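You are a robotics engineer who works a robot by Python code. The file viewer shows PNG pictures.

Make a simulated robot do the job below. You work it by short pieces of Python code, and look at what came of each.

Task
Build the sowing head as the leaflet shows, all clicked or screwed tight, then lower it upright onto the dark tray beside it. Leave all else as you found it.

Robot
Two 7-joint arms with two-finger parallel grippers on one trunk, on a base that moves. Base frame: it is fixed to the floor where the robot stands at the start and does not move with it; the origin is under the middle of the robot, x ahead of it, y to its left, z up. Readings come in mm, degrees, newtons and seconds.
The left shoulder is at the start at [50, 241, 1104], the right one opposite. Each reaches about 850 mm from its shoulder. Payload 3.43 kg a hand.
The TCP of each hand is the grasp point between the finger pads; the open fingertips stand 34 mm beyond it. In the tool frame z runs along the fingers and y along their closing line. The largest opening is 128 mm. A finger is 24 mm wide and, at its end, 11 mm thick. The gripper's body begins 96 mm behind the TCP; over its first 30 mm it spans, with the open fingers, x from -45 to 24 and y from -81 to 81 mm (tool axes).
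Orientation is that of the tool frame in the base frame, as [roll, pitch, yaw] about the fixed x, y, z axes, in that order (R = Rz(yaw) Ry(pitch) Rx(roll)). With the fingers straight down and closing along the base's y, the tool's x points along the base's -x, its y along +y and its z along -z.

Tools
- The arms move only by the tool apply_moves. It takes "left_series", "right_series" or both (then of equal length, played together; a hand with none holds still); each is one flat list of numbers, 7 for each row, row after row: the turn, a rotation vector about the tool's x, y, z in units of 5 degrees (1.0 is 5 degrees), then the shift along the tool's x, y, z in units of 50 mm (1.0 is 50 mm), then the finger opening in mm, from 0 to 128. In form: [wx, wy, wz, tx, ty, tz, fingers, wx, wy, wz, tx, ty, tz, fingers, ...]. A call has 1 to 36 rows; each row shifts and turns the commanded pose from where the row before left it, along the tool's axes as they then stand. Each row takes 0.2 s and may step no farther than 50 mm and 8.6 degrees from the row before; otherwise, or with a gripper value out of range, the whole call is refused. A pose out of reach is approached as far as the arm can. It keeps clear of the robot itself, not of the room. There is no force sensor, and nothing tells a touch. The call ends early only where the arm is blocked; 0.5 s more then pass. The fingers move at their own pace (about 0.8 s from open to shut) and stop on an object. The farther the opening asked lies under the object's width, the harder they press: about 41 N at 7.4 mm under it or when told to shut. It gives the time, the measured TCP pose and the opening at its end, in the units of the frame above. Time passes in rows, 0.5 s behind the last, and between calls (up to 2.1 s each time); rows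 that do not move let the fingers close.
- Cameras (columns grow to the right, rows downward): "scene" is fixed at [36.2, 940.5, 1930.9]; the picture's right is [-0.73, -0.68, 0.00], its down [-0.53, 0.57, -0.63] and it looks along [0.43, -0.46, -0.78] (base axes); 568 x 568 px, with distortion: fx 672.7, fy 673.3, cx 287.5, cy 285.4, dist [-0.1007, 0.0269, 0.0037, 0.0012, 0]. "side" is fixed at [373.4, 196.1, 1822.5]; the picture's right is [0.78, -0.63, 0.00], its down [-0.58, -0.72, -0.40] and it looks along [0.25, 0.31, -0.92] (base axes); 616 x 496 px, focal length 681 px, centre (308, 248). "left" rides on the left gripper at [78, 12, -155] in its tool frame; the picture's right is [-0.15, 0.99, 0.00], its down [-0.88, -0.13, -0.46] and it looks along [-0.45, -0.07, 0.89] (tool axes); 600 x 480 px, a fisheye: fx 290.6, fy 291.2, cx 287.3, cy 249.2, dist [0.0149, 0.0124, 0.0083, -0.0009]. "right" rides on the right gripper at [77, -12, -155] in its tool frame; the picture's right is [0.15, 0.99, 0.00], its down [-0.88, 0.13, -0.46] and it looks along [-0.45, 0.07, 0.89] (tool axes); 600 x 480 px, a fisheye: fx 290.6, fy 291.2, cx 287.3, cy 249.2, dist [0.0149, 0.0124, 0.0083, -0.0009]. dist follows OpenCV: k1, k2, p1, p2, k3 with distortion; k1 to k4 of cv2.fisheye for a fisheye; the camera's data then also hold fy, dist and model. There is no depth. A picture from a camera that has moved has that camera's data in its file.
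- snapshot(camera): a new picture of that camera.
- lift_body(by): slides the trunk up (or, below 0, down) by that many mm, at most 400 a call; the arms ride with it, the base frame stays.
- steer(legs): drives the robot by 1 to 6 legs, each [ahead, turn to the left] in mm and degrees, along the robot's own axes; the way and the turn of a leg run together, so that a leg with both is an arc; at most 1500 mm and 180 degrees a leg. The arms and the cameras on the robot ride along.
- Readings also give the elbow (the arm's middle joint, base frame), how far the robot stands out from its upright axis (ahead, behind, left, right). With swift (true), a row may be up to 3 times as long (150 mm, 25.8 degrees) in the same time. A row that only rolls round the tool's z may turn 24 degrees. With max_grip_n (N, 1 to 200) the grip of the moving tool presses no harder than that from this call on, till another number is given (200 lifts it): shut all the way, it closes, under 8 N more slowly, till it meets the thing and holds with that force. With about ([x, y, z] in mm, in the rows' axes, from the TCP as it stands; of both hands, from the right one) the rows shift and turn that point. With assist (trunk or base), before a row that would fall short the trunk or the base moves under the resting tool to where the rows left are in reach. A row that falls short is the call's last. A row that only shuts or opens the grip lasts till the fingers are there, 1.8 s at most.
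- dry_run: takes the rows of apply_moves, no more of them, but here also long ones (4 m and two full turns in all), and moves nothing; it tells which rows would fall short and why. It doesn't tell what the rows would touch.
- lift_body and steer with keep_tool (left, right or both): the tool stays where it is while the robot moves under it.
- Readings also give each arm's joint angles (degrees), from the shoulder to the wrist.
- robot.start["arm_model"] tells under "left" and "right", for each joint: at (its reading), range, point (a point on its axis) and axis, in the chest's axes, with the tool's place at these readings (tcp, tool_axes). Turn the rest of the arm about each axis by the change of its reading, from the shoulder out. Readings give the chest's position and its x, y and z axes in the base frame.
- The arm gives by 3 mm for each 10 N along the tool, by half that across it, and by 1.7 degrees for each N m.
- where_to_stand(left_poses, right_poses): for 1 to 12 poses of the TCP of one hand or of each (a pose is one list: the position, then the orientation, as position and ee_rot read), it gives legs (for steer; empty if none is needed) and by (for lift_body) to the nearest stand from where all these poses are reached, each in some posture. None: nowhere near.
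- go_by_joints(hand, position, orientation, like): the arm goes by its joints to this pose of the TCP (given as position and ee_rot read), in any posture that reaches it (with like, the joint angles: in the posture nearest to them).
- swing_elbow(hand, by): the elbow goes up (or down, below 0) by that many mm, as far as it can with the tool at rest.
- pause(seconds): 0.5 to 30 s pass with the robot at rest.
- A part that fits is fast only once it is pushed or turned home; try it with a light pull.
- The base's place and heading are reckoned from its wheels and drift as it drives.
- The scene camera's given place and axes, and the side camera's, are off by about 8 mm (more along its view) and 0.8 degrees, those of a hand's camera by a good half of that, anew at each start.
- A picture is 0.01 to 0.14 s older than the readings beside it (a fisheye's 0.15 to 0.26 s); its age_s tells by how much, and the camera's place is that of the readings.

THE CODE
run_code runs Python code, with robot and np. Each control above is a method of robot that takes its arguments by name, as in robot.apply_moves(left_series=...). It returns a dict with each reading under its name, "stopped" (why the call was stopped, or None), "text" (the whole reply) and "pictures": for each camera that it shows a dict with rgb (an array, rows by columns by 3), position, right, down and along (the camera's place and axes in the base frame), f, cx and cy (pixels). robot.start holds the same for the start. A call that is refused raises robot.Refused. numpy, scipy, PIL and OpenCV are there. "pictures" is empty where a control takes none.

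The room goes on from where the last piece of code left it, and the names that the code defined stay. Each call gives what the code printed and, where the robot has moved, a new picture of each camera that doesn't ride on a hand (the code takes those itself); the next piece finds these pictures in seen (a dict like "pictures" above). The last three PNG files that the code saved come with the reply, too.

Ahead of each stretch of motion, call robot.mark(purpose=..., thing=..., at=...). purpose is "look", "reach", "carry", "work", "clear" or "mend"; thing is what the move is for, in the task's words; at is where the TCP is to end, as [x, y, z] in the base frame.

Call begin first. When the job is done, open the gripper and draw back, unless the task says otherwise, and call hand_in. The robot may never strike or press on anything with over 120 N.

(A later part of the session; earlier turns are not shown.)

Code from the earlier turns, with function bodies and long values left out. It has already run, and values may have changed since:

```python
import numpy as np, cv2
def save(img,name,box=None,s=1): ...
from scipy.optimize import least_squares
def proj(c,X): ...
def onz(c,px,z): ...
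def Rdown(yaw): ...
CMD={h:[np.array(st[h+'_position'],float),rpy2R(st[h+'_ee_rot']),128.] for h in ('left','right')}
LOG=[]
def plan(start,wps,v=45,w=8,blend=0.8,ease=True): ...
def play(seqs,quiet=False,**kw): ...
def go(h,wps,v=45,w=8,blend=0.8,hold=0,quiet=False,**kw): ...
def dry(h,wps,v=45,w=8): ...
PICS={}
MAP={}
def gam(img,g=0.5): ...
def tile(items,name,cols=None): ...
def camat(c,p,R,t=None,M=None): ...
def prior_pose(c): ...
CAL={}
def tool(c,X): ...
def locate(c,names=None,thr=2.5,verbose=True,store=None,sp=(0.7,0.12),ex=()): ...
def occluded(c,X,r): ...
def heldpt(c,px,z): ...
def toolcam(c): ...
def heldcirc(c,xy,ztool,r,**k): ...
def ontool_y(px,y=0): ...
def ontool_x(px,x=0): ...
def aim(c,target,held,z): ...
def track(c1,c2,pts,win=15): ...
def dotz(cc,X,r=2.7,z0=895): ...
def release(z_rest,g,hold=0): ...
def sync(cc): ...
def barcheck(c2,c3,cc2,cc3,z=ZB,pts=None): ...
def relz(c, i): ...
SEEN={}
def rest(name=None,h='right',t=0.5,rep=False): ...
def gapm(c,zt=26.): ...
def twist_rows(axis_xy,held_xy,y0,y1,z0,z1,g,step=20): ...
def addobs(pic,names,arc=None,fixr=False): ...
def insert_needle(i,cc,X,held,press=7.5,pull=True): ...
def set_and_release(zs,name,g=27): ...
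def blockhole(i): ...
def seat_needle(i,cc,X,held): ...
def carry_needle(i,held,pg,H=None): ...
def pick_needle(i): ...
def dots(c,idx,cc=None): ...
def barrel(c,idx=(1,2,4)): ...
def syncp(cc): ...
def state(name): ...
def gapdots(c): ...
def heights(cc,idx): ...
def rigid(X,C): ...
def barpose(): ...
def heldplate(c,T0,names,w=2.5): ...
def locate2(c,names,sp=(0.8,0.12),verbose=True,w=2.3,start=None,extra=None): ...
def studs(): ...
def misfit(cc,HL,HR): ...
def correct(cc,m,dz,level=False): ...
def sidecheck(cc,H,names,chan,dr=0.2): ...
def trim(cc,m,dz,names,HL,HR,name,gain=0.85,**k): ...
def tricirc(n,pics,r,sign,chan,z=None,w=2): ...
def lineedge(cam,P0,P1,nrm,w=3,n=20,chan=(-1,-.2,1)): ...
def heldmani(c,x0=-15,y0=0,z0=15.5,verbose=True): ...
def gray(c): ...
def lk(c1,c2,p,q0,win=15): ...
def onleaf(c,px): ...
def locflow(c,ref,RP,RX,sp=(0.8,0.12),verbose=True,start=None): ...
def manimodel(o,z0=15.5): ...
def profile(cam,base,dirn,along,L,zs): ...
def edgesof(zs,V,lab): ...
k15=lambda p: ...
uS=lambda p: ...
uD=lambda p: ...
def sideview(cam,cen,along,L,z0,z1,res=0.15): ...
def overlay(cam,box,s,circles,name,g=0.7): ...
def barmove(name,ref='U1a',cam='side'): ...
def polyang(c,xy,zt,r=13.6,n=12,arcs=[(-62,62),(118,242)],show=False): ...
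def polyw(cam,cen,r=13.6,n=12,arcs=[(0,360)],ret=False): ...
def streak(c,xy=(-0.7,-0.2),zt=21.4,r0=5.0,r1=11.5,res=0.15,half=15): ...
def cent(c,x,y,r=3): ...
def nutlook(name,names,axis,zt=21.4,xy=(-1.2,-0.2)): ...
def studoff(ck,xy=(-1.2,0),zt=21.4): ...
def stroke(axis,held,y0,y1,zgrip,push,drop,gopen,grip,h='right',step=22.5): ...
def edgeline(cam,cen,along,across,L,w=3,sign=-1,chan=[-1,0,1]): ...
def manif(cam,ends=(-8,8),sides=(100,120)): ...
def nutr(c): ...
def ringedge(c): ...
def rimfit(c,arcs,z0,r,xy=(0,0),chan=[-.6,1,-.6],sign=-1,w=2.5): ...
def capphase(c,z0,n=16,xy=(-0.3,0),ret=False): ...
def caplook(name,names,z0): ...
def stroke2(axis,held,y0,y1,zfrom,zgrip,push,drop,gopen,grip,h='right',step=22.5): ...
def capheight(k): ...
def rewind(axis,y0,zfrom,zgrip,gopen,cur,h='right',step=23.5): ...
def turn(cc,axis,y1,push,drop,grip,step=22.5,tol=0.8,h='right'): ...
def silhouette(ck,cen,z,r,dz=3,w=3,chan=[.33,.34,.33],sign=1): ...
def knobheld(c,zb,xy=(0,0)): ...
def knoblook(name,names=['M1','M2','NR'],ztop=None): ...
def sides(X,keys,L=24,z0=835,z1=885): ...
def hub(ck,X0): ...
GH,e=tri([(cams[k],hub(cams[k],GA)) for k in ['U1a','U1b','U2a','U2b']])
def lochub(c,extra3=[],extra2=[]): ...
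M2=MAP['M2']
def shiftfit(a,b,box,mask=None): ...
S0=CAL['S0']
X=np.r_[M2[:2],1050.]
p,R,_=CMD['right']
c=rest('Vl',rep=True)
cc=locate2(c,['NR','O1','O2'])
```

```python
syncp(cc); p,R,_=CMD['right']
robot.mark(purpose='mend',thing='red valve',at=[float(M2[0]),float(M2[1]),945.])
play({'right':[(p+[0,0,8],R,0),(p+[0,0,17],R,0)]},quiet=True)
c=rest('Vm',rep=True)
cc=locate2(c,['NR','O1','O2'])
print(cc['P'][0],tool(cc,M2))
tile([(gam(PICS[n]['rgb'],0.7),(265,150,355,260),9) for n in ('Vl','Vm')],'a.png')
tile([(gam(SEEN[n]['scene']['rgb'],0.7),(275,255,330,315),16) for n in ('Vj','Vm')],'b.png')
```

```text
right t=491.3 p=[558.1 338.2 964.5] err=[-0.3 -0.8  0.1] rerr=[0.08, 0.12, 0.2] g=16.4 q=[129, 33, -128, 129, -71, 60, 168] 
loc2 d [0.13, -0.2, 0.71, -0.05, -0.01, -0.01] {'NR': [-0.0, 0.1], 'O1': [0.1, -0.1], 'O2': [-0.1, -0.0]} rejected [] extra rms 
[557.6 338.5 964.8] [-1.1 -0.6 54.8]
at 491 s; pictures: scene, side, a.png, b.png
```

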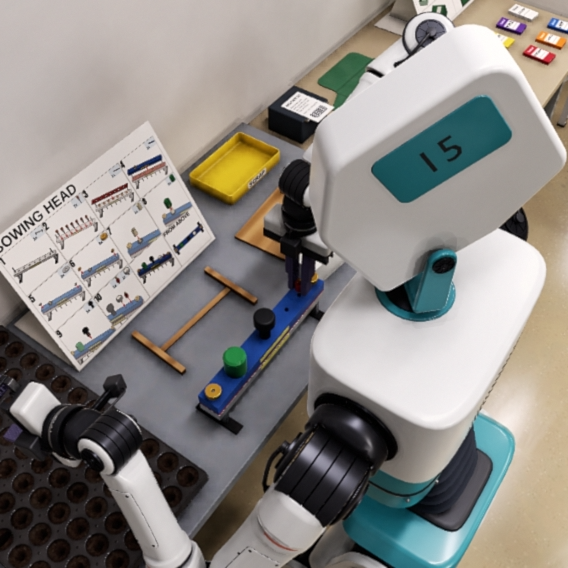

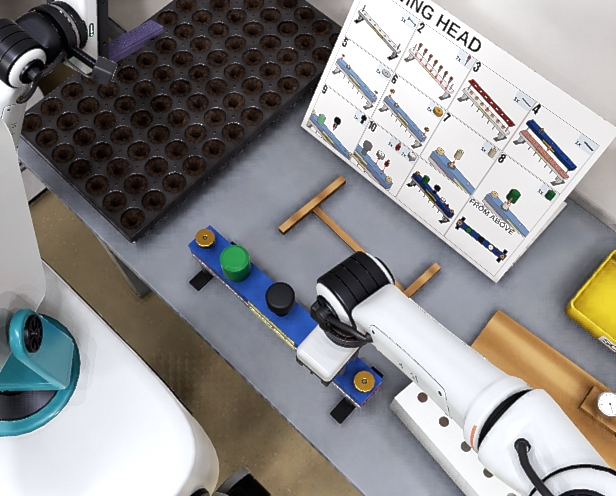

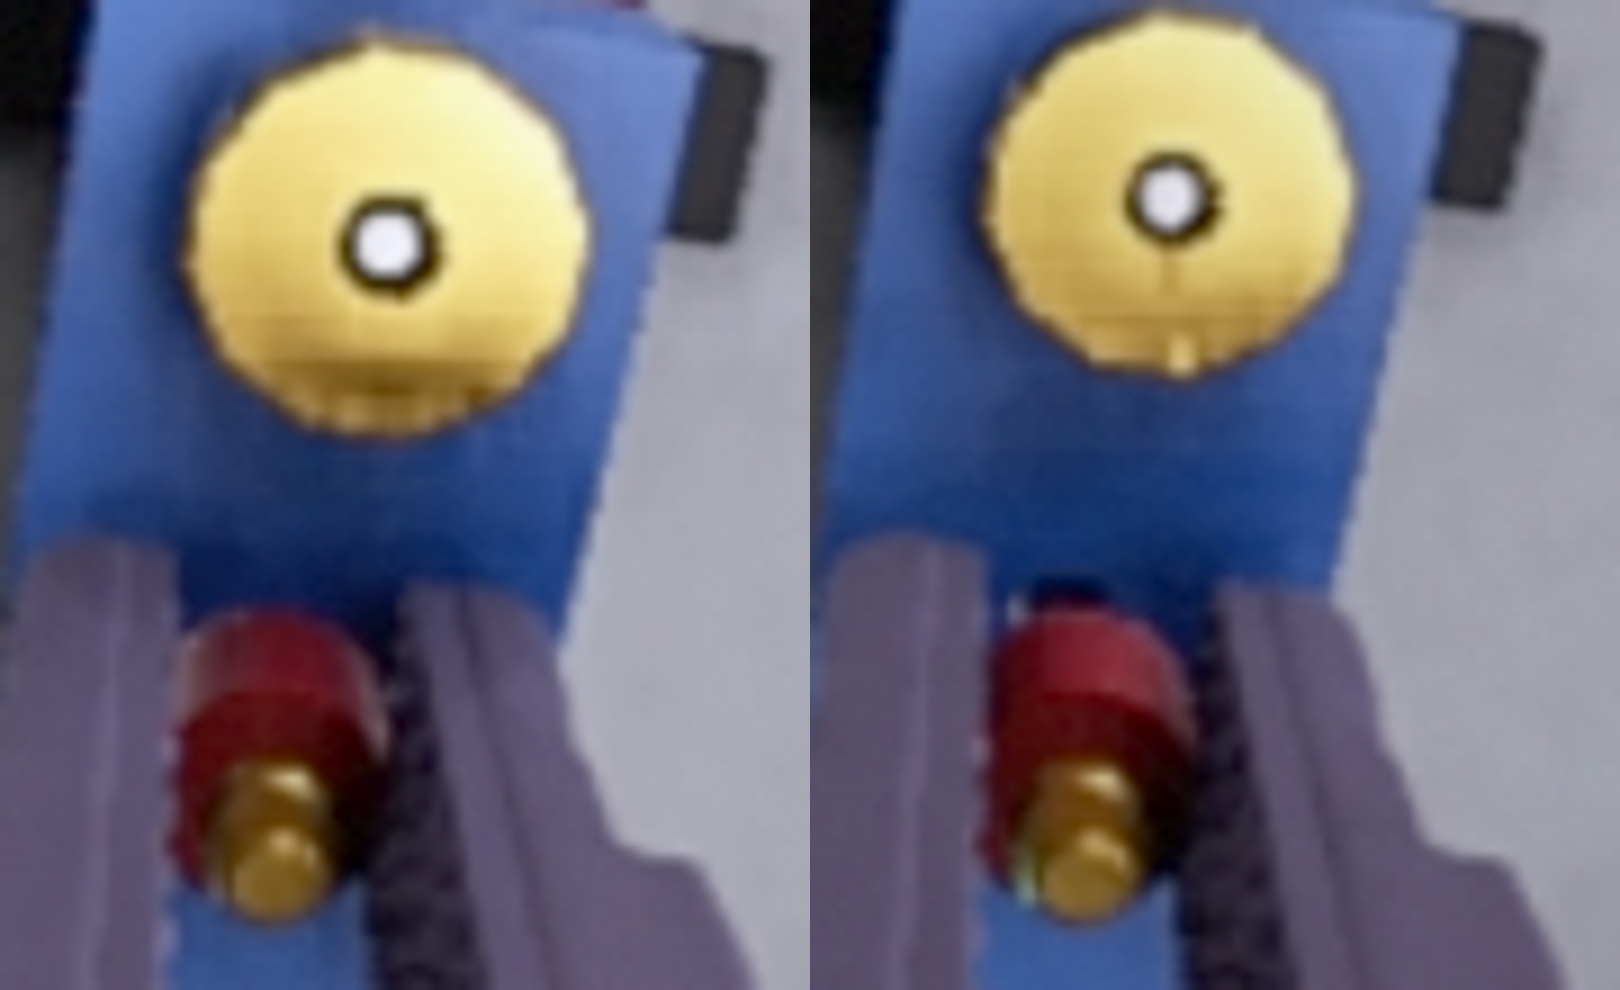

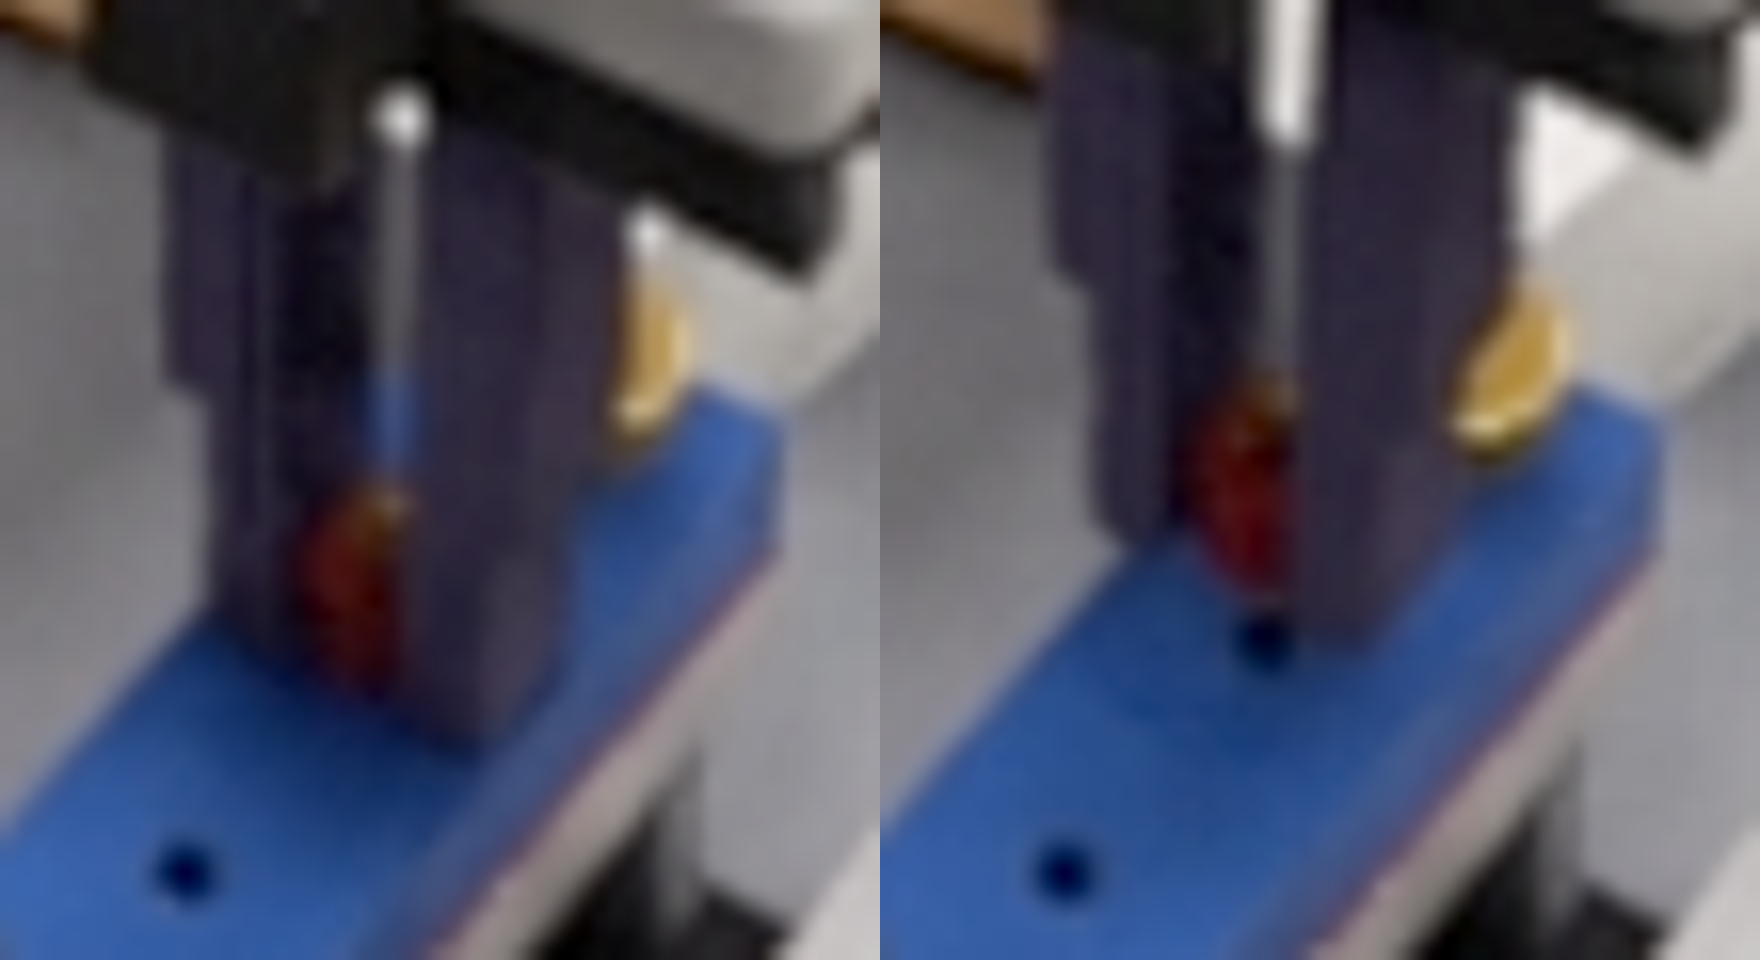

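```python
syncp(cc); p,R,_=CMD['right']
q=aim(cc,M2,(-0.9,-0.3,40),945.0); print(p,q)
play({'right':[(np.r_[q[:2],959],R,0),(np.r_[q[:2],953],R,0),(np.r_[q[:2],948.5],R,0),(np.r_[q[:2],946.2],R,0),(q,R,0)]},quiet=True)
c=rest('Vn',rep=True)
cc=locate2(c,['NR','O1','O2'])
print(cc['P'][0],tool(cc,M2))
def sh(a,b): print(a,b,[np.round(shiftfit(SEEN[a]['scene']['rgb'],SEEN[b]['scene']['rgb'],bx),2).tolist() for bx in ((275,170,308,225),(262,222,312,262),(200,330,270,410))])
sh('Vj','Vn')
tile([(gam(PICS[n]['rgb'],0.7),(265,150,355,260),9) for n in ('Vj','Vn')],'a.png')
```

```text
[557.6 338.5 964.8] [557.8 338.7 945. ]
right t=492.9 p=[558.7 338.8 944.5] err=[ 0.9  0.1 -0.5] rerr=[0.08, 0.12, 0.2] g=16.4 q=[127, 32, -130, 129, -74, 58, 169] 
loc2 d [-0.28, 0.28, 0.49, -0.03, 0.01, -0.03] {'NR': [-0.0, 0.1], 'O1': [0.1, -0.0], 'O2': [-0.0, -0.0]} rejected [] extra rms 
[558.4 339.  945.9] [-0.7  0.3 35.9]
Vj Vn [[-0.35, -0.55], [-0.27, -0.41], [-0.01, 0.02]]
at 493 s; pictures: scene, side, a.png
```

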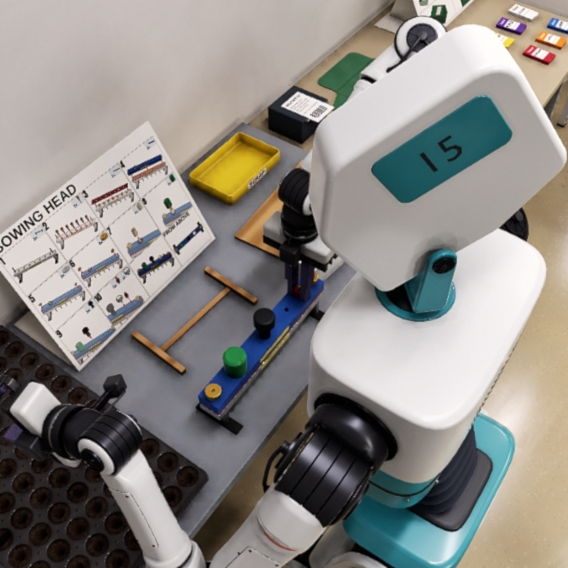

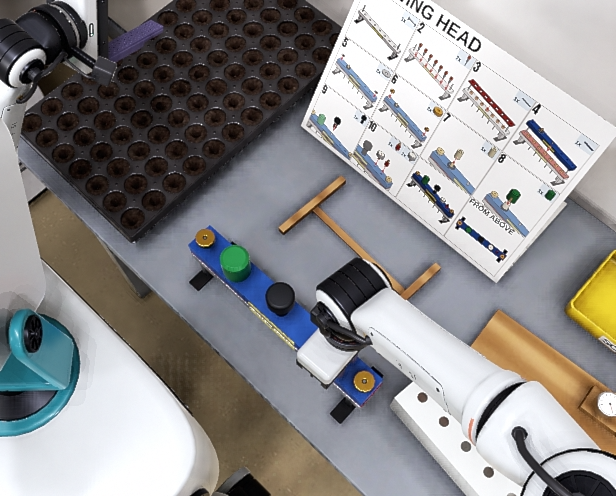

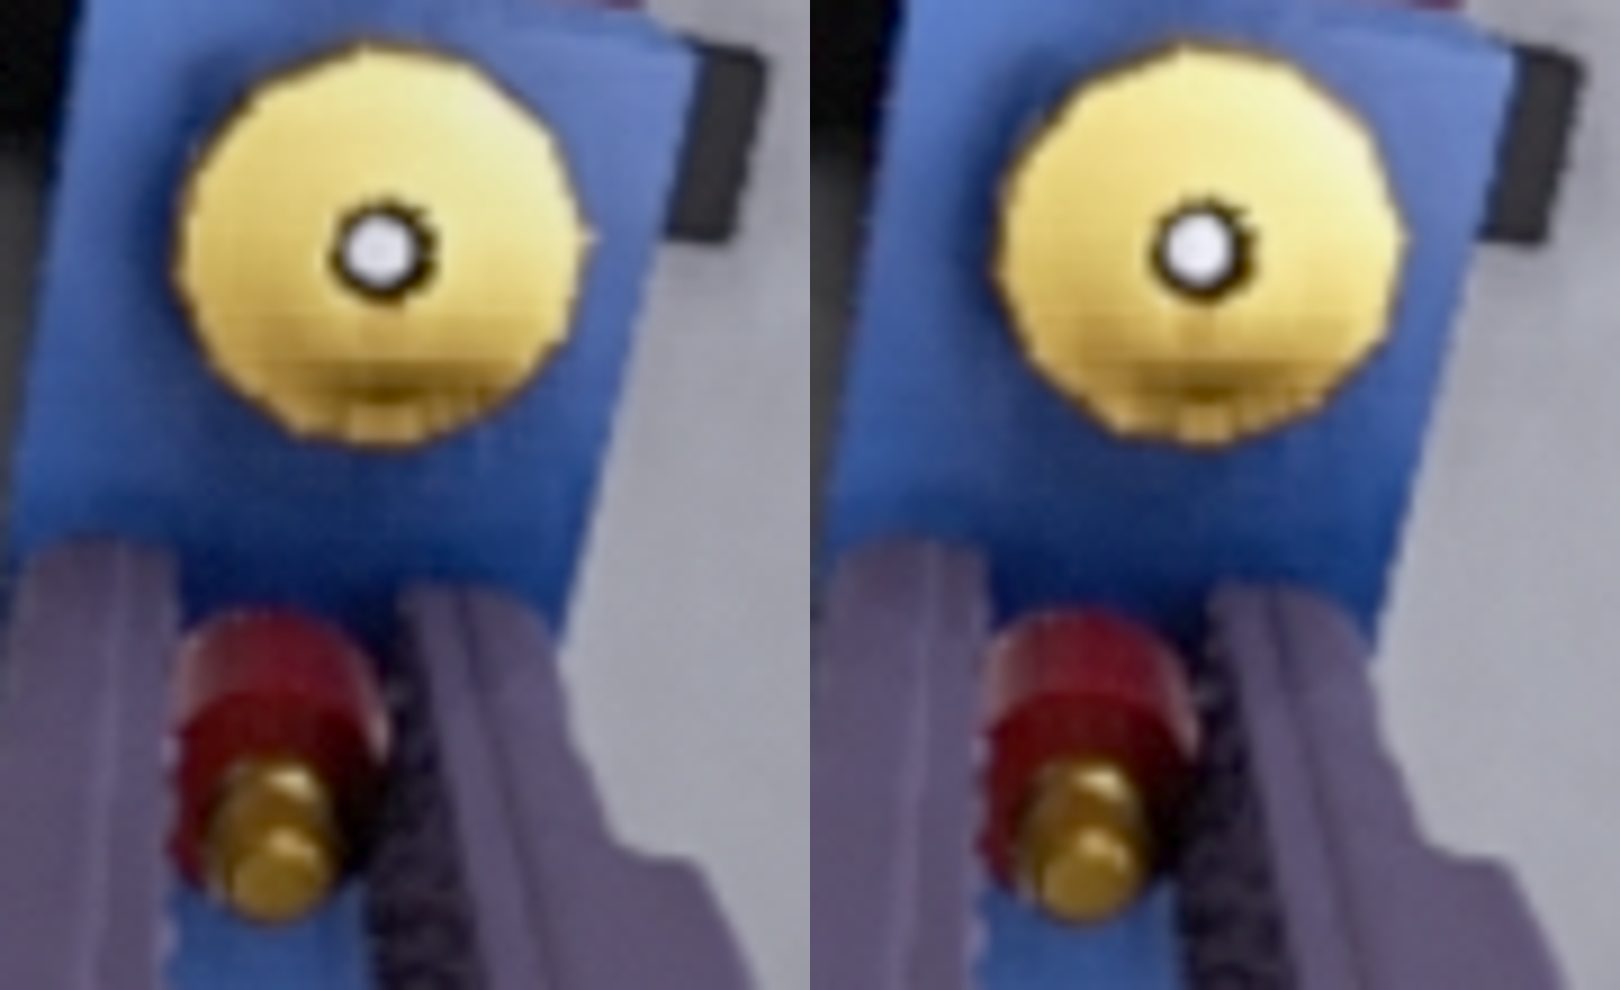

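```python
p,R,_=CMD['right']
play({'right':[(np.r_[p[:2],941],R,0),(np.r_[p[:2],937.5],R,0)]},quiet=True)
c=rest('Vo',rep=True)
cc=locate2(c,['NR','O1','O2'])
print(cc['P'][0],tool(cc,M2))
sh('Vj','Vo'); sh('Vn','Vo')
print(shiftfit(PICS['Vn']['rgb'],PICS['Vo']['rgb'],(287,214,303,254)))
tile([(gam(PICS[n]['rgb'],0.7),(265,150,355,260),9) for n in ('Vn','Vo')],'a.png')
```

```text
right t=494.1 p=[558.  338.6 943.7] err=[ 0.2 -0.1  6.2] rerr=[-0.02, 0.1, 0.2] g=16.4 q=[126, 32, -130, 129, -75, 58, 169] 
loc2 d [0.33, 0.07, 0.74, -0.04, -0.01, -0.01] {'NR': [-0.0, 0.1], 'O1': [0.1, -0.1], 'O2': [-0.1, 0.0]} rejected [] extra rms 
[558.  338.5 944.7] [-1.2 -0.2 34.7]
Vj Vo [[-0.02, -0.1], [0.02, -0.06], [-0.0, -0.01]]
Vn Vo [[0.33, 0.45], [0.29, 0.33], [0.0, -0.03]]
[-0.1 -0. ]
at 494 s; pictures: scene, side, a.png
```

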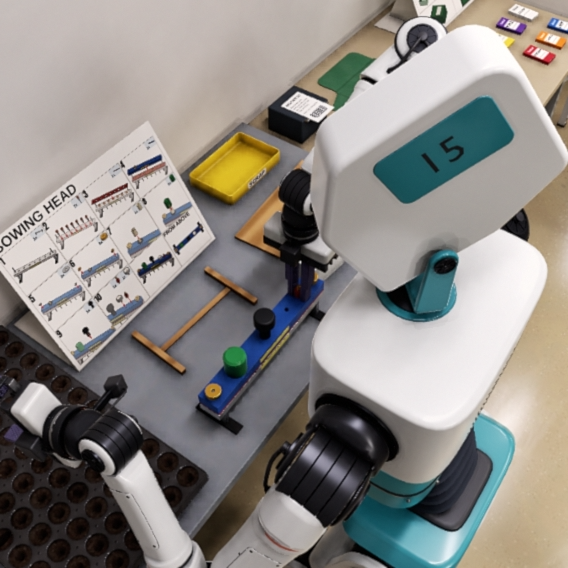

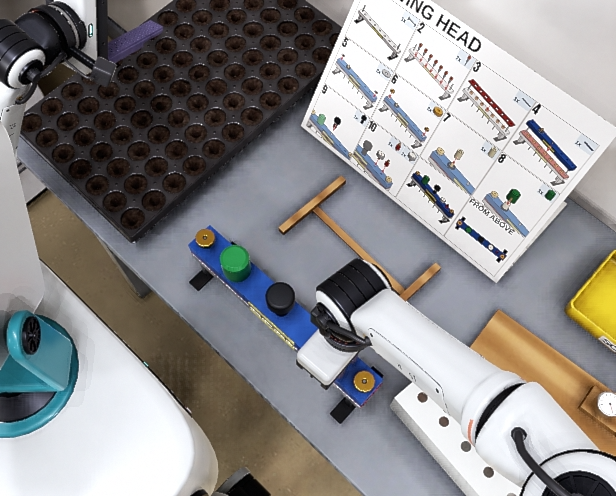

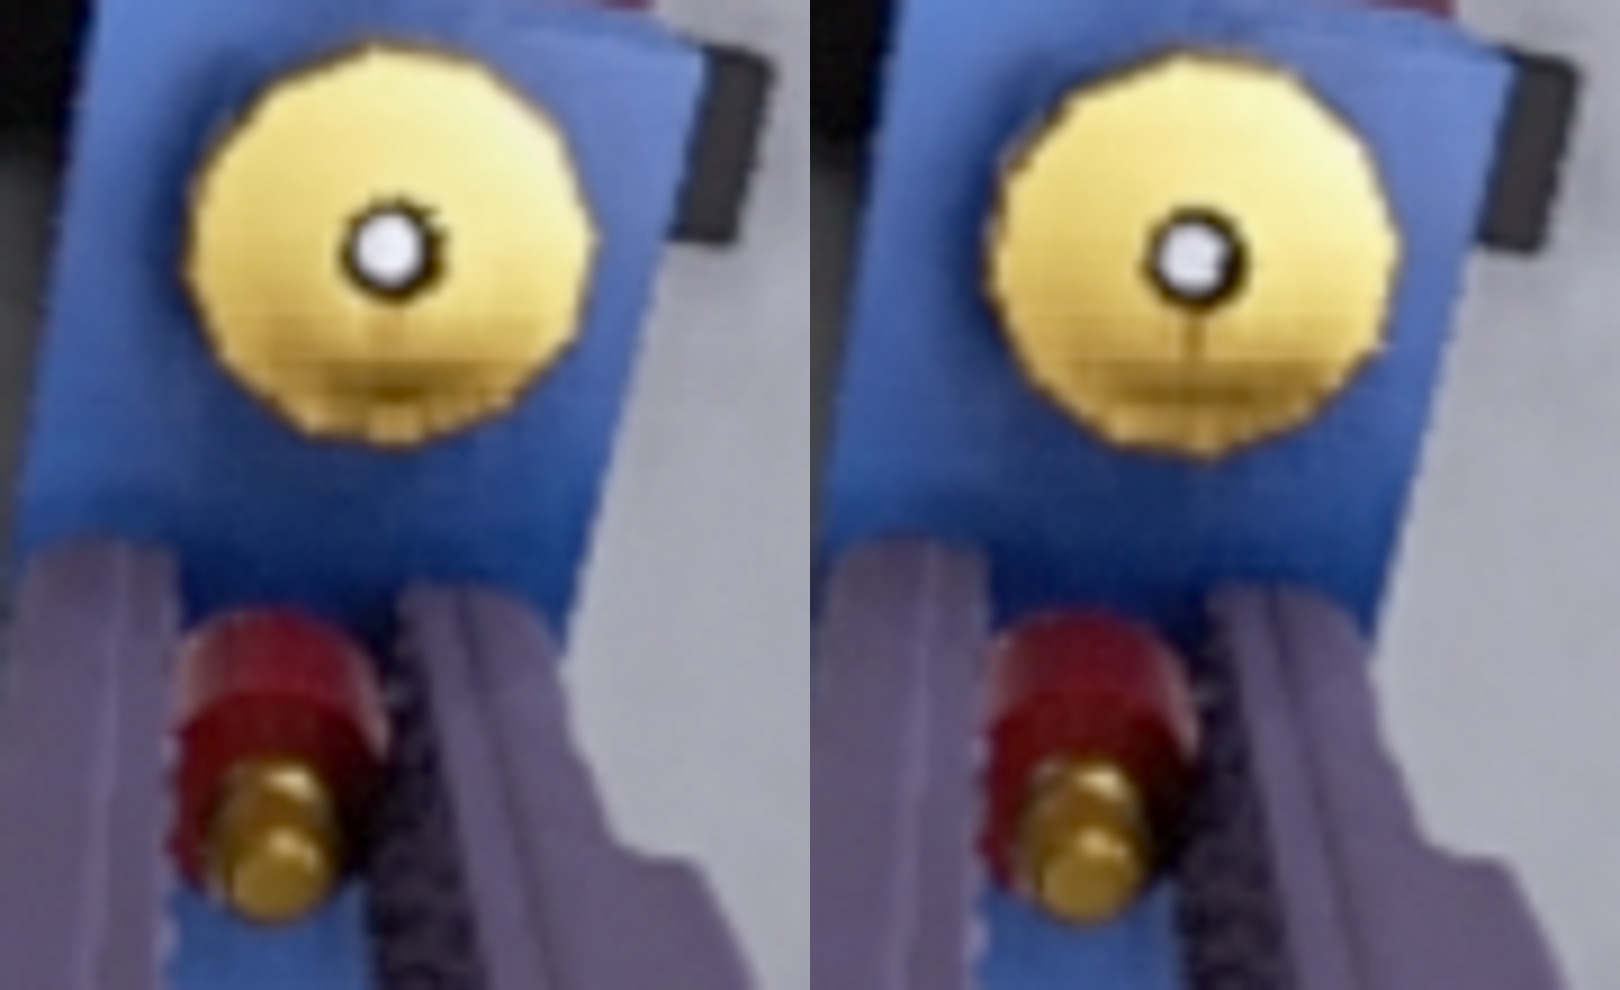

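```python
p,R,_=CMD['right']
play({'right':[(np.r_[p[:2],942],R,0),(np.r_[p[:2],944.8],R,0),(np.r_[p[:2],946.4],R,0)]},quiet=True)
c=rest('Vp',rep=True)
cc=locate2(c,['NR','O1','O2'])
print(cc['P'][0],tool(cc,M2))
sh('Vo','Vp')
print(shiftfit(PICS['Vo']['rgb'],PICS['Vp']['rgb'],(287,214,303,254)))
tile([(gam(PICS[n]['rgb'],0.7),(265,150,355,260),9) for n in ('Vo','Vp')],'a.png')
```

```text
right t=495.3 p=[558.  338.6 943.7] err=[ 0.2 -0.1 -2.7] rerr=[0.06, 0.21, 0.2] g=16.5 q=[127, 32, -130, 129, -75, 58, 169] 
loc2 d [0.41, 0.01, 0.8, -0.05, -0.02, -0.0] {'NR': [-0.0, 0.1], 'O1': [0.1, -0.1], 'O2': [-0.1, 0.0]} rejected [] extra rms 
[558.1 338.5 944.8] [-1.2 -0.2 34.8]
Vo Vp [[-0.1, -0.15], [-0.05, -0.13], [0.0, 0.01]]
[ 0. -0.]
at 495 s; pictures: scene, side, a.png
```

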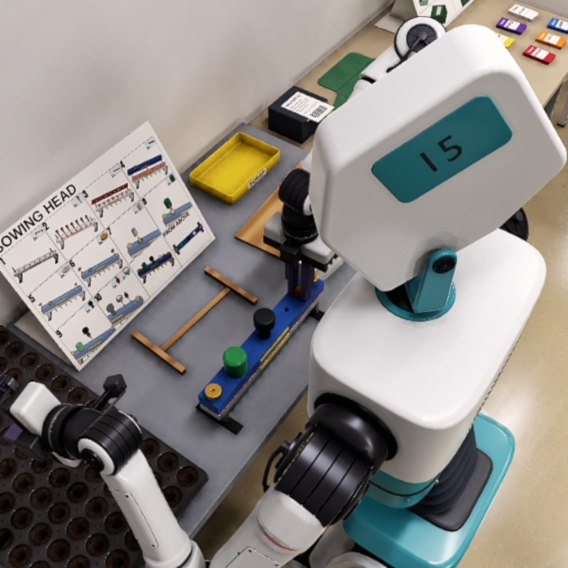

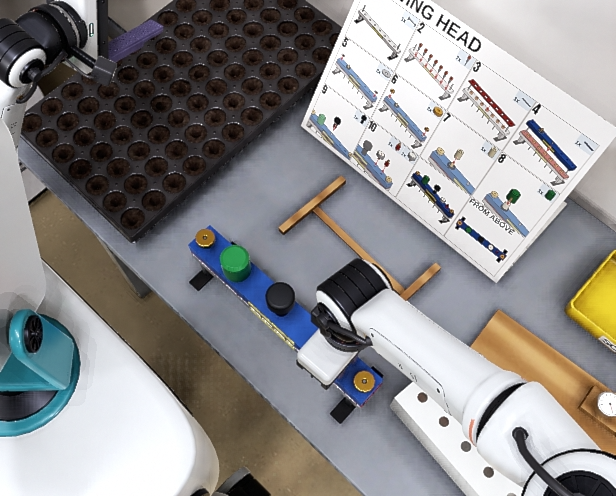

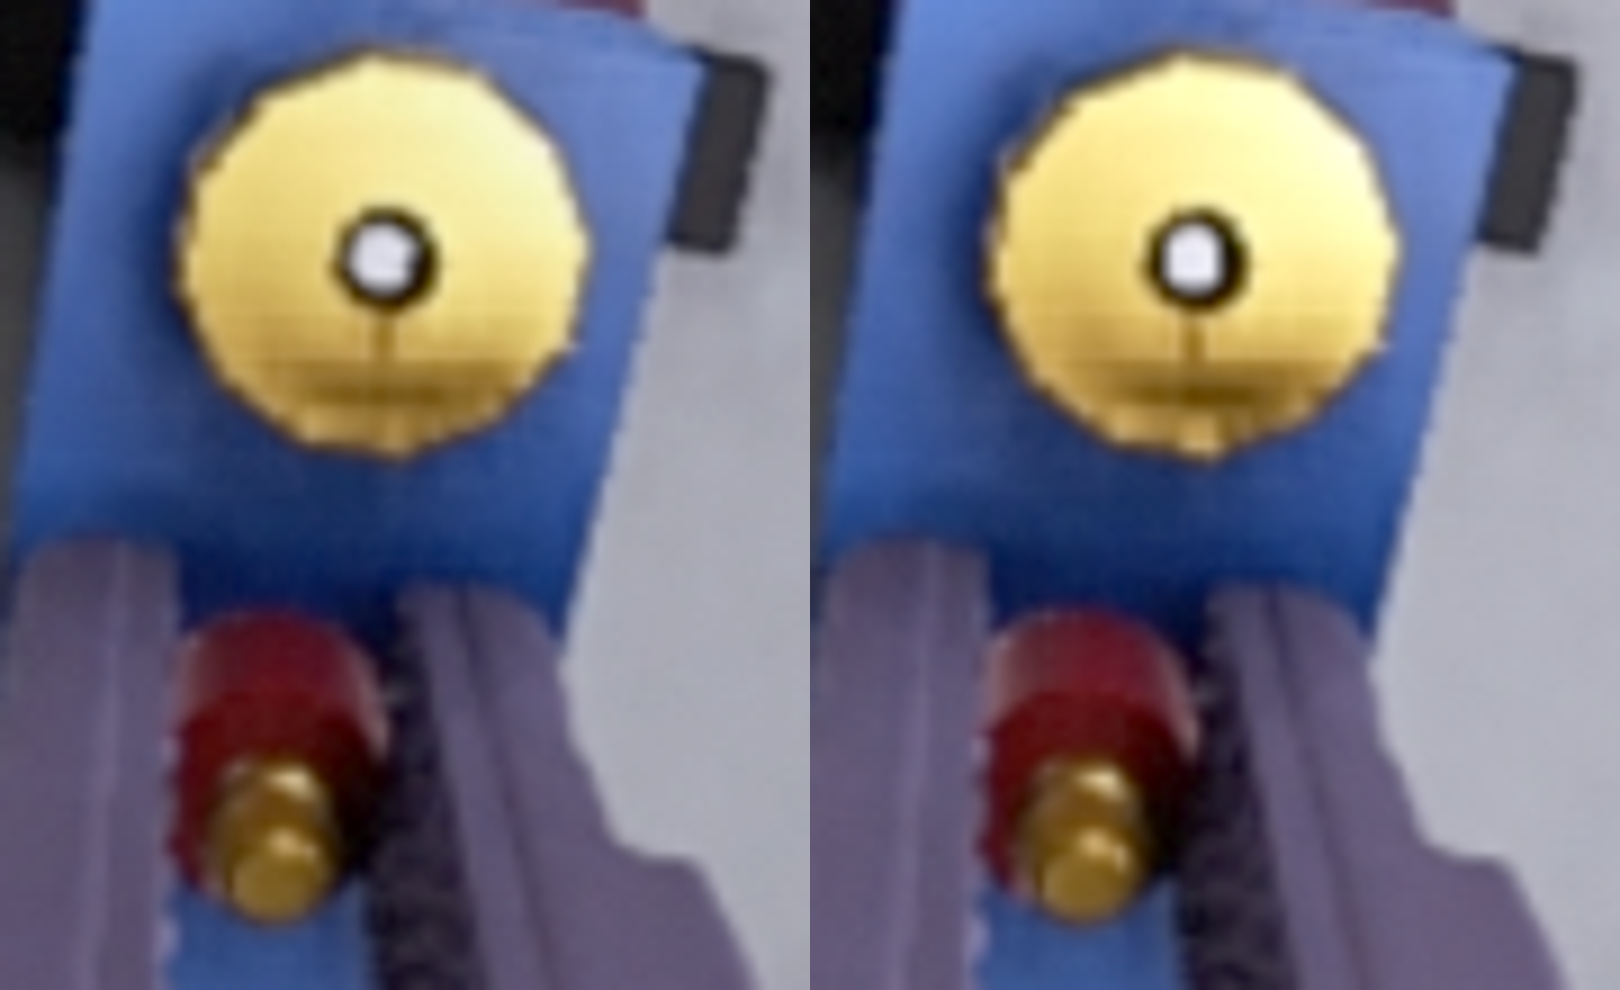

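```python
p,R,_=CMD['right']
robot.mark(purpose='clear',thing='red valve',at=[float(p[0]),float(p[1]),1000.])
pn=np.r_[p[:2],944.2]
play({'right':[(pn,R,0),(pn,R,30)]},quiet=True)
CMD['right'][0]=np.array([558.1,338.5,944.8]); p=CMD['right'][0].copy()
Rg=Rdown(115)
tgt=np.r_[GH[:2],925.]
wps=[(p+[0,0,42],R,32,22),(np.array([610,280,1005.]),Rdown(106),40,42),(tgt+[-25,25,30],Rg,46,45),(tgt,Rg,46,25)]
print(dry('right',wps))
robot.mark(purpose='reach',thing='gauge',at=[float(GH[0]),float(GH[1]),886.])
go('right',wps,quiet=True)
c=rest('Ga',rep=True)
ck=camat(c,*prior_pose(c)); px=hub(ck,GH); print(px,onz(ck,px,GH[2]),GH)
cc=lochub(c); print(cc['P'][0],tool(cc,GH))
save(gam(c['rgb'],0.7),'a.png',(180,100,420,300),5)
tile([(gam(SEEN['Ga']['side']['rgb'],0.8),(300,320,400,420),8),(gam(SEEN['Ga']['scene']['rgb'],0.8),(265,255,335,325),11)],'b.png')
```

```text
every row is in reach
right t=499.8 p=[821.4  68.3 922.2] err=[ 0.6 -0.6 -2.8] rerr=[0.01, 0.22, -0.2] g=45.6 q=[103, 49, -120, 61, -72, 77, 81] 
[294.4 216.8] [[819.9  68.5 866.2]] [820.8  68.9 866.2]
[821.4  69.1 922.3] [-0.1  0.4 56.1]
at 500 s; pictures: scene, side, a.png, b.png
```

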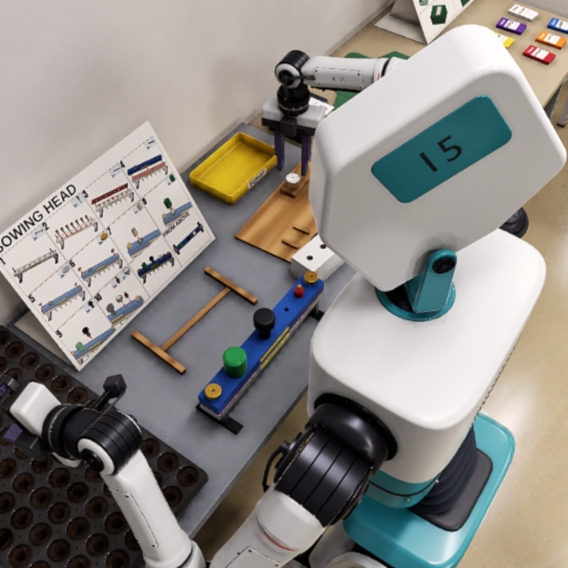

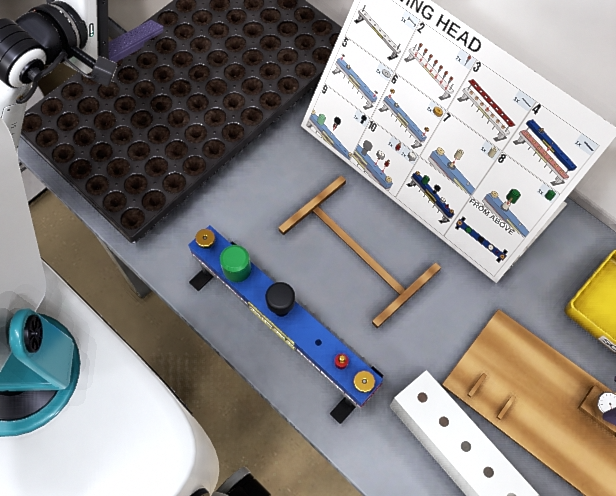

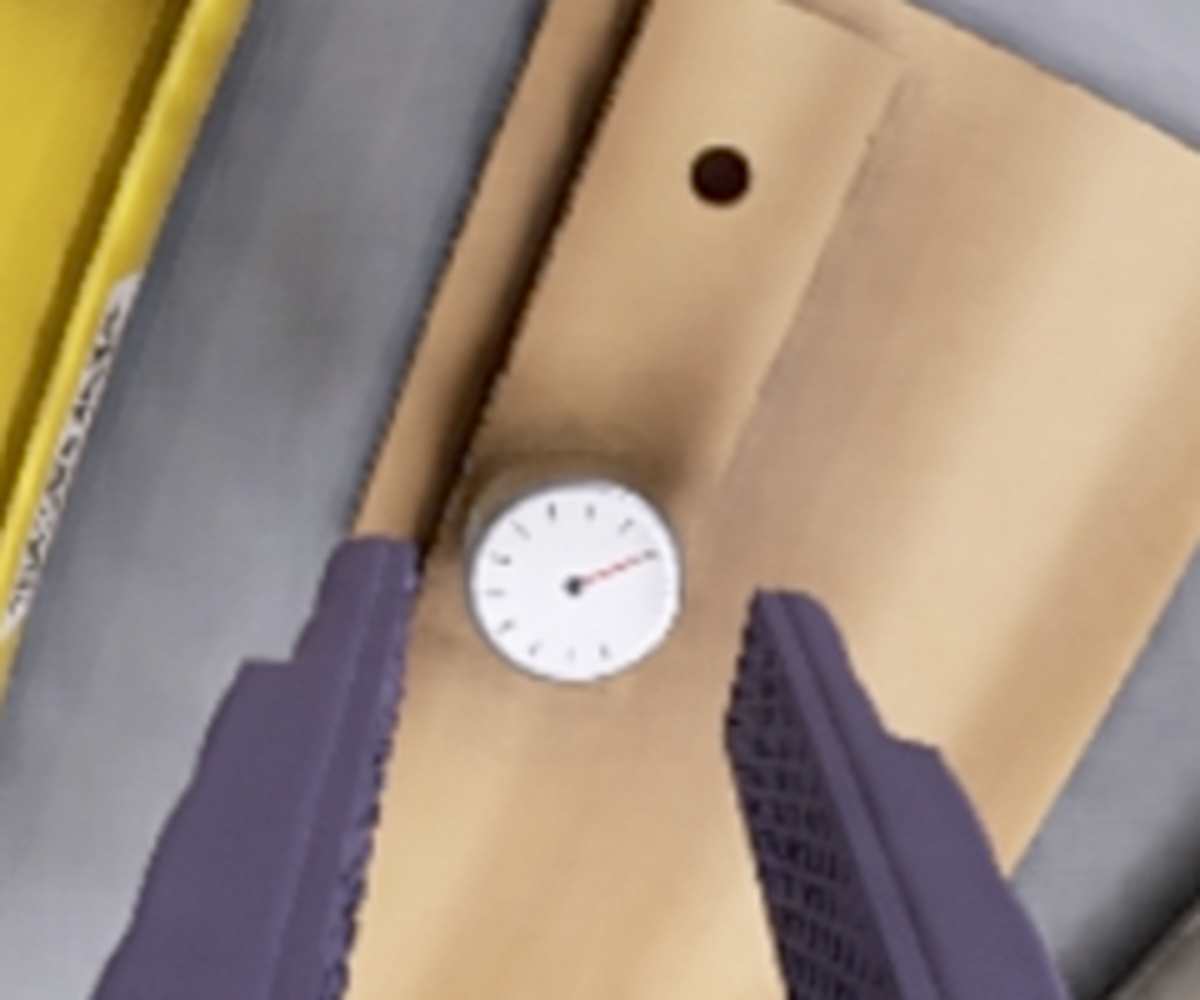

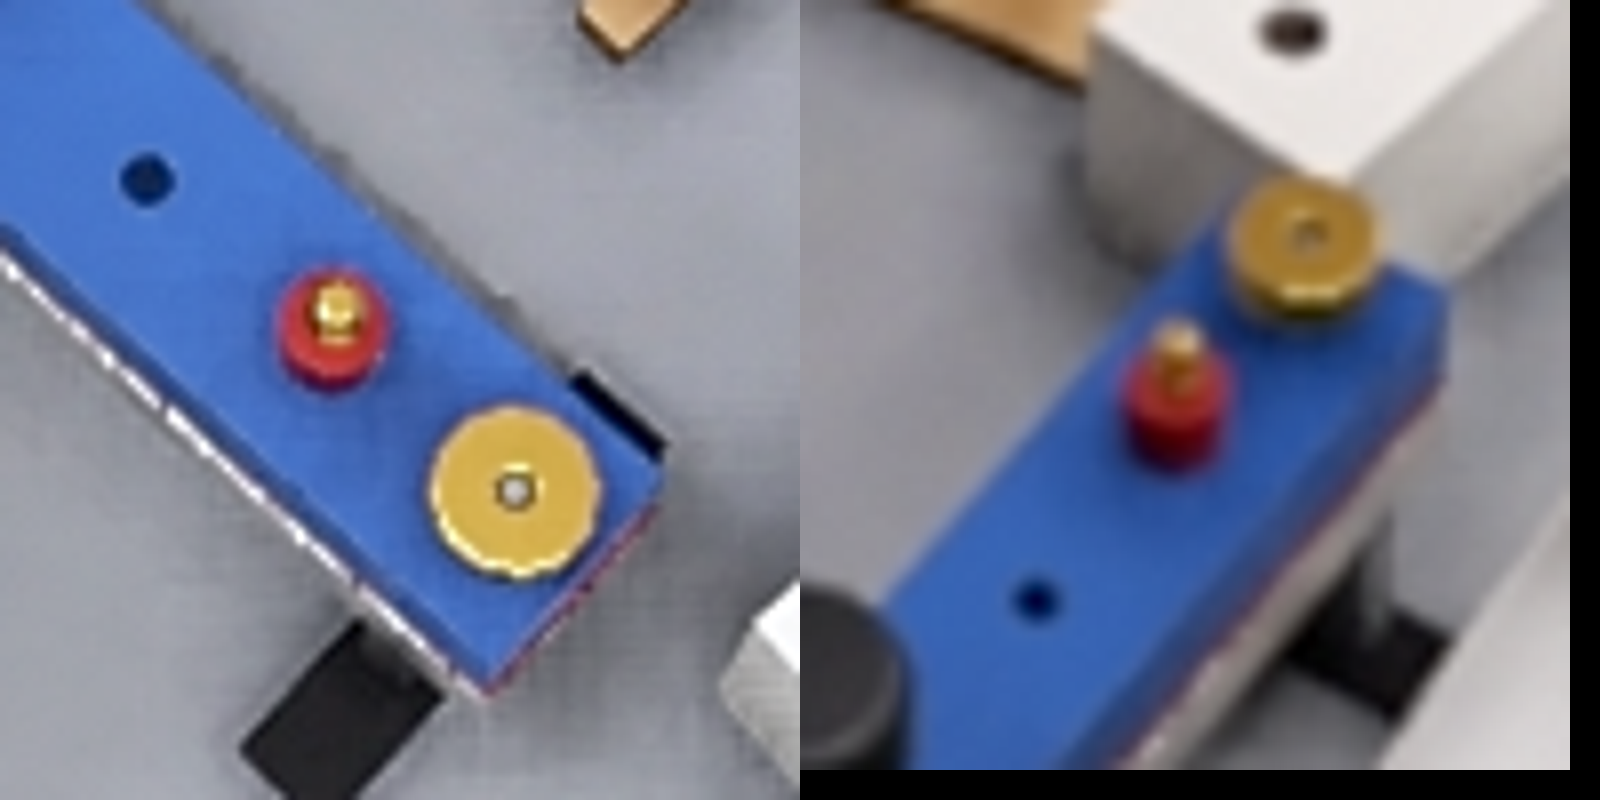

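```python
syncp(cc); p,R,_=CMD['right']
q=aim(cc,GH,(0,0,20),885.)
s=plan(CMD['right'],[(q,R,44,18)])+[(q,R,0)]
play({'right':s},quiet=True,max_grip_n=200)
c=rest('Gb',rep=True)
cc=lochub(c); print(cc['P'][0],tool(cc,GH))
save(gam(c['rgb'],0.7),'a.png',(230,160,370,290),8)
```

```text
right t=502.2 p=[821.4  67.  885.8] err=[ 0.5 -1.9  0.8] rerr=[0.01, 0.22, -0.2] g=33.0 q=[100, 48, -123, 60, -70, 72, 80] 
[821.3  68.1 885.6] [-0.9  0.1 19.4]
at 502 s; pictures: scene, side, a.png
```

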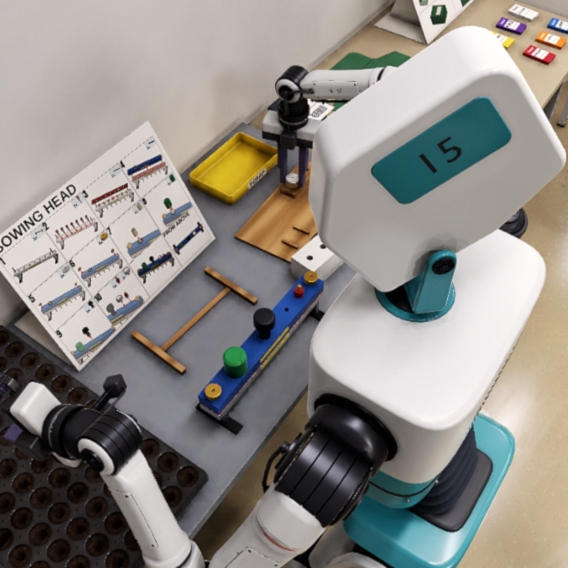

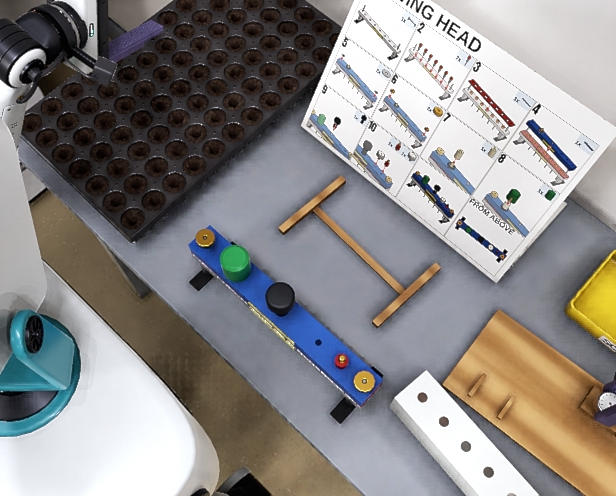

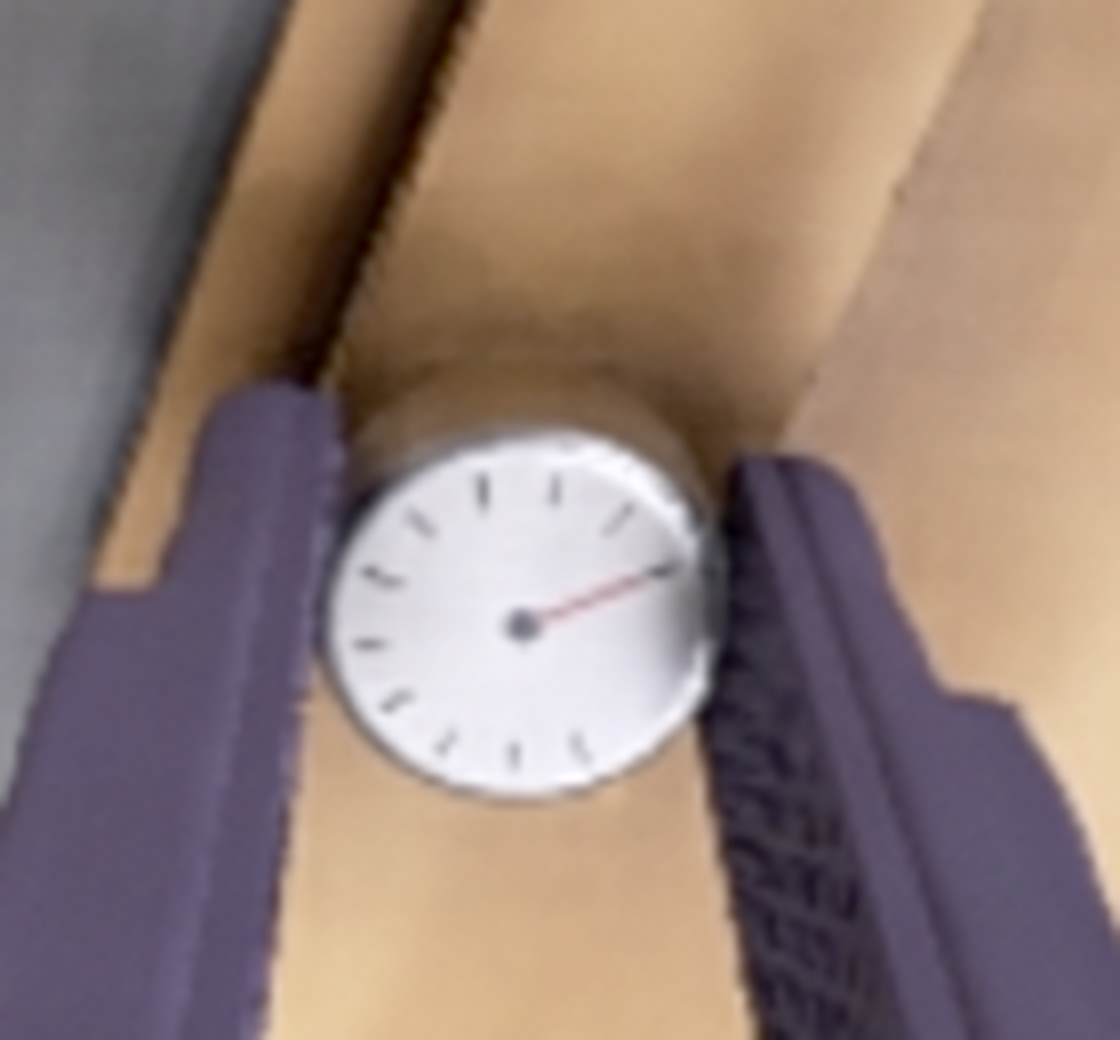

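```python
syncp(cc); p0,R0,_=CMD['right']
M1=MAP['M1']
tgt=np.r_[M1[:2],975.]; Rg=Rdown(112)
wps=[(p0+[0,0,30],R0,0,14),(p0+[-25,25,95],R0,0,30),(np.array([625,325,1012.]),Rg,0,42),(tgt+[4,-3,30],Rg,0,32),(tgt,Rg,0,14)]
print(dry('right',wps))
robot.mark(purpose='carry',thing='gauge',at=[float(M1[0]),float(M1[1]),953.])
go('right',wps,quiet=True)
c=rest('Gc',rep=True)
cc=locate2(c,['NR','O1','O2','O3'])
print(cc['P'][0],tool(cc,M1))
def heldhub(c,z=19.4):
    tc=toolcam(c); px=hub(tc,np.array([0.9,0.1,-z])); X=onz(tc,px,-z)[0]; return np.round([-X[0],X[1],z],2).tolist(),np.round(px,2).tolist()
print(heldhub(PICS['Gb']),heldhub(c))
tile([(gam(PICS[n]['rgb'],0.7),(240,120,360,275),7) for n in ('Gb','Gc')],'a.png')
```

```text
every row is in reach
right t=506.8 p=[551.7 382.5 976.2] err=[-0.3  1.6  1.2] rerr=[0.15, 0.17, 0.3] g=33.0 q=[121, 29, -116, 125, -72, 68, 162] 
loc2 d [0.79, 0.44, 0.75, -0.06, -0.05, 0.01] {'NR': [-0.0, 0.1], 'O1': [-0.0, -0.1]} rejected ['O2', 'O3'] extra rms 
[552.  383.6 976.8] [ 2.7  1.  66.8]
([-0.93, 0.11, 19.4], [294.93, 237.75]) ([-0.98, 0.15, 19.4], [294.98, 237.83])
at 507 s; pictures: scene, side, a.png
```

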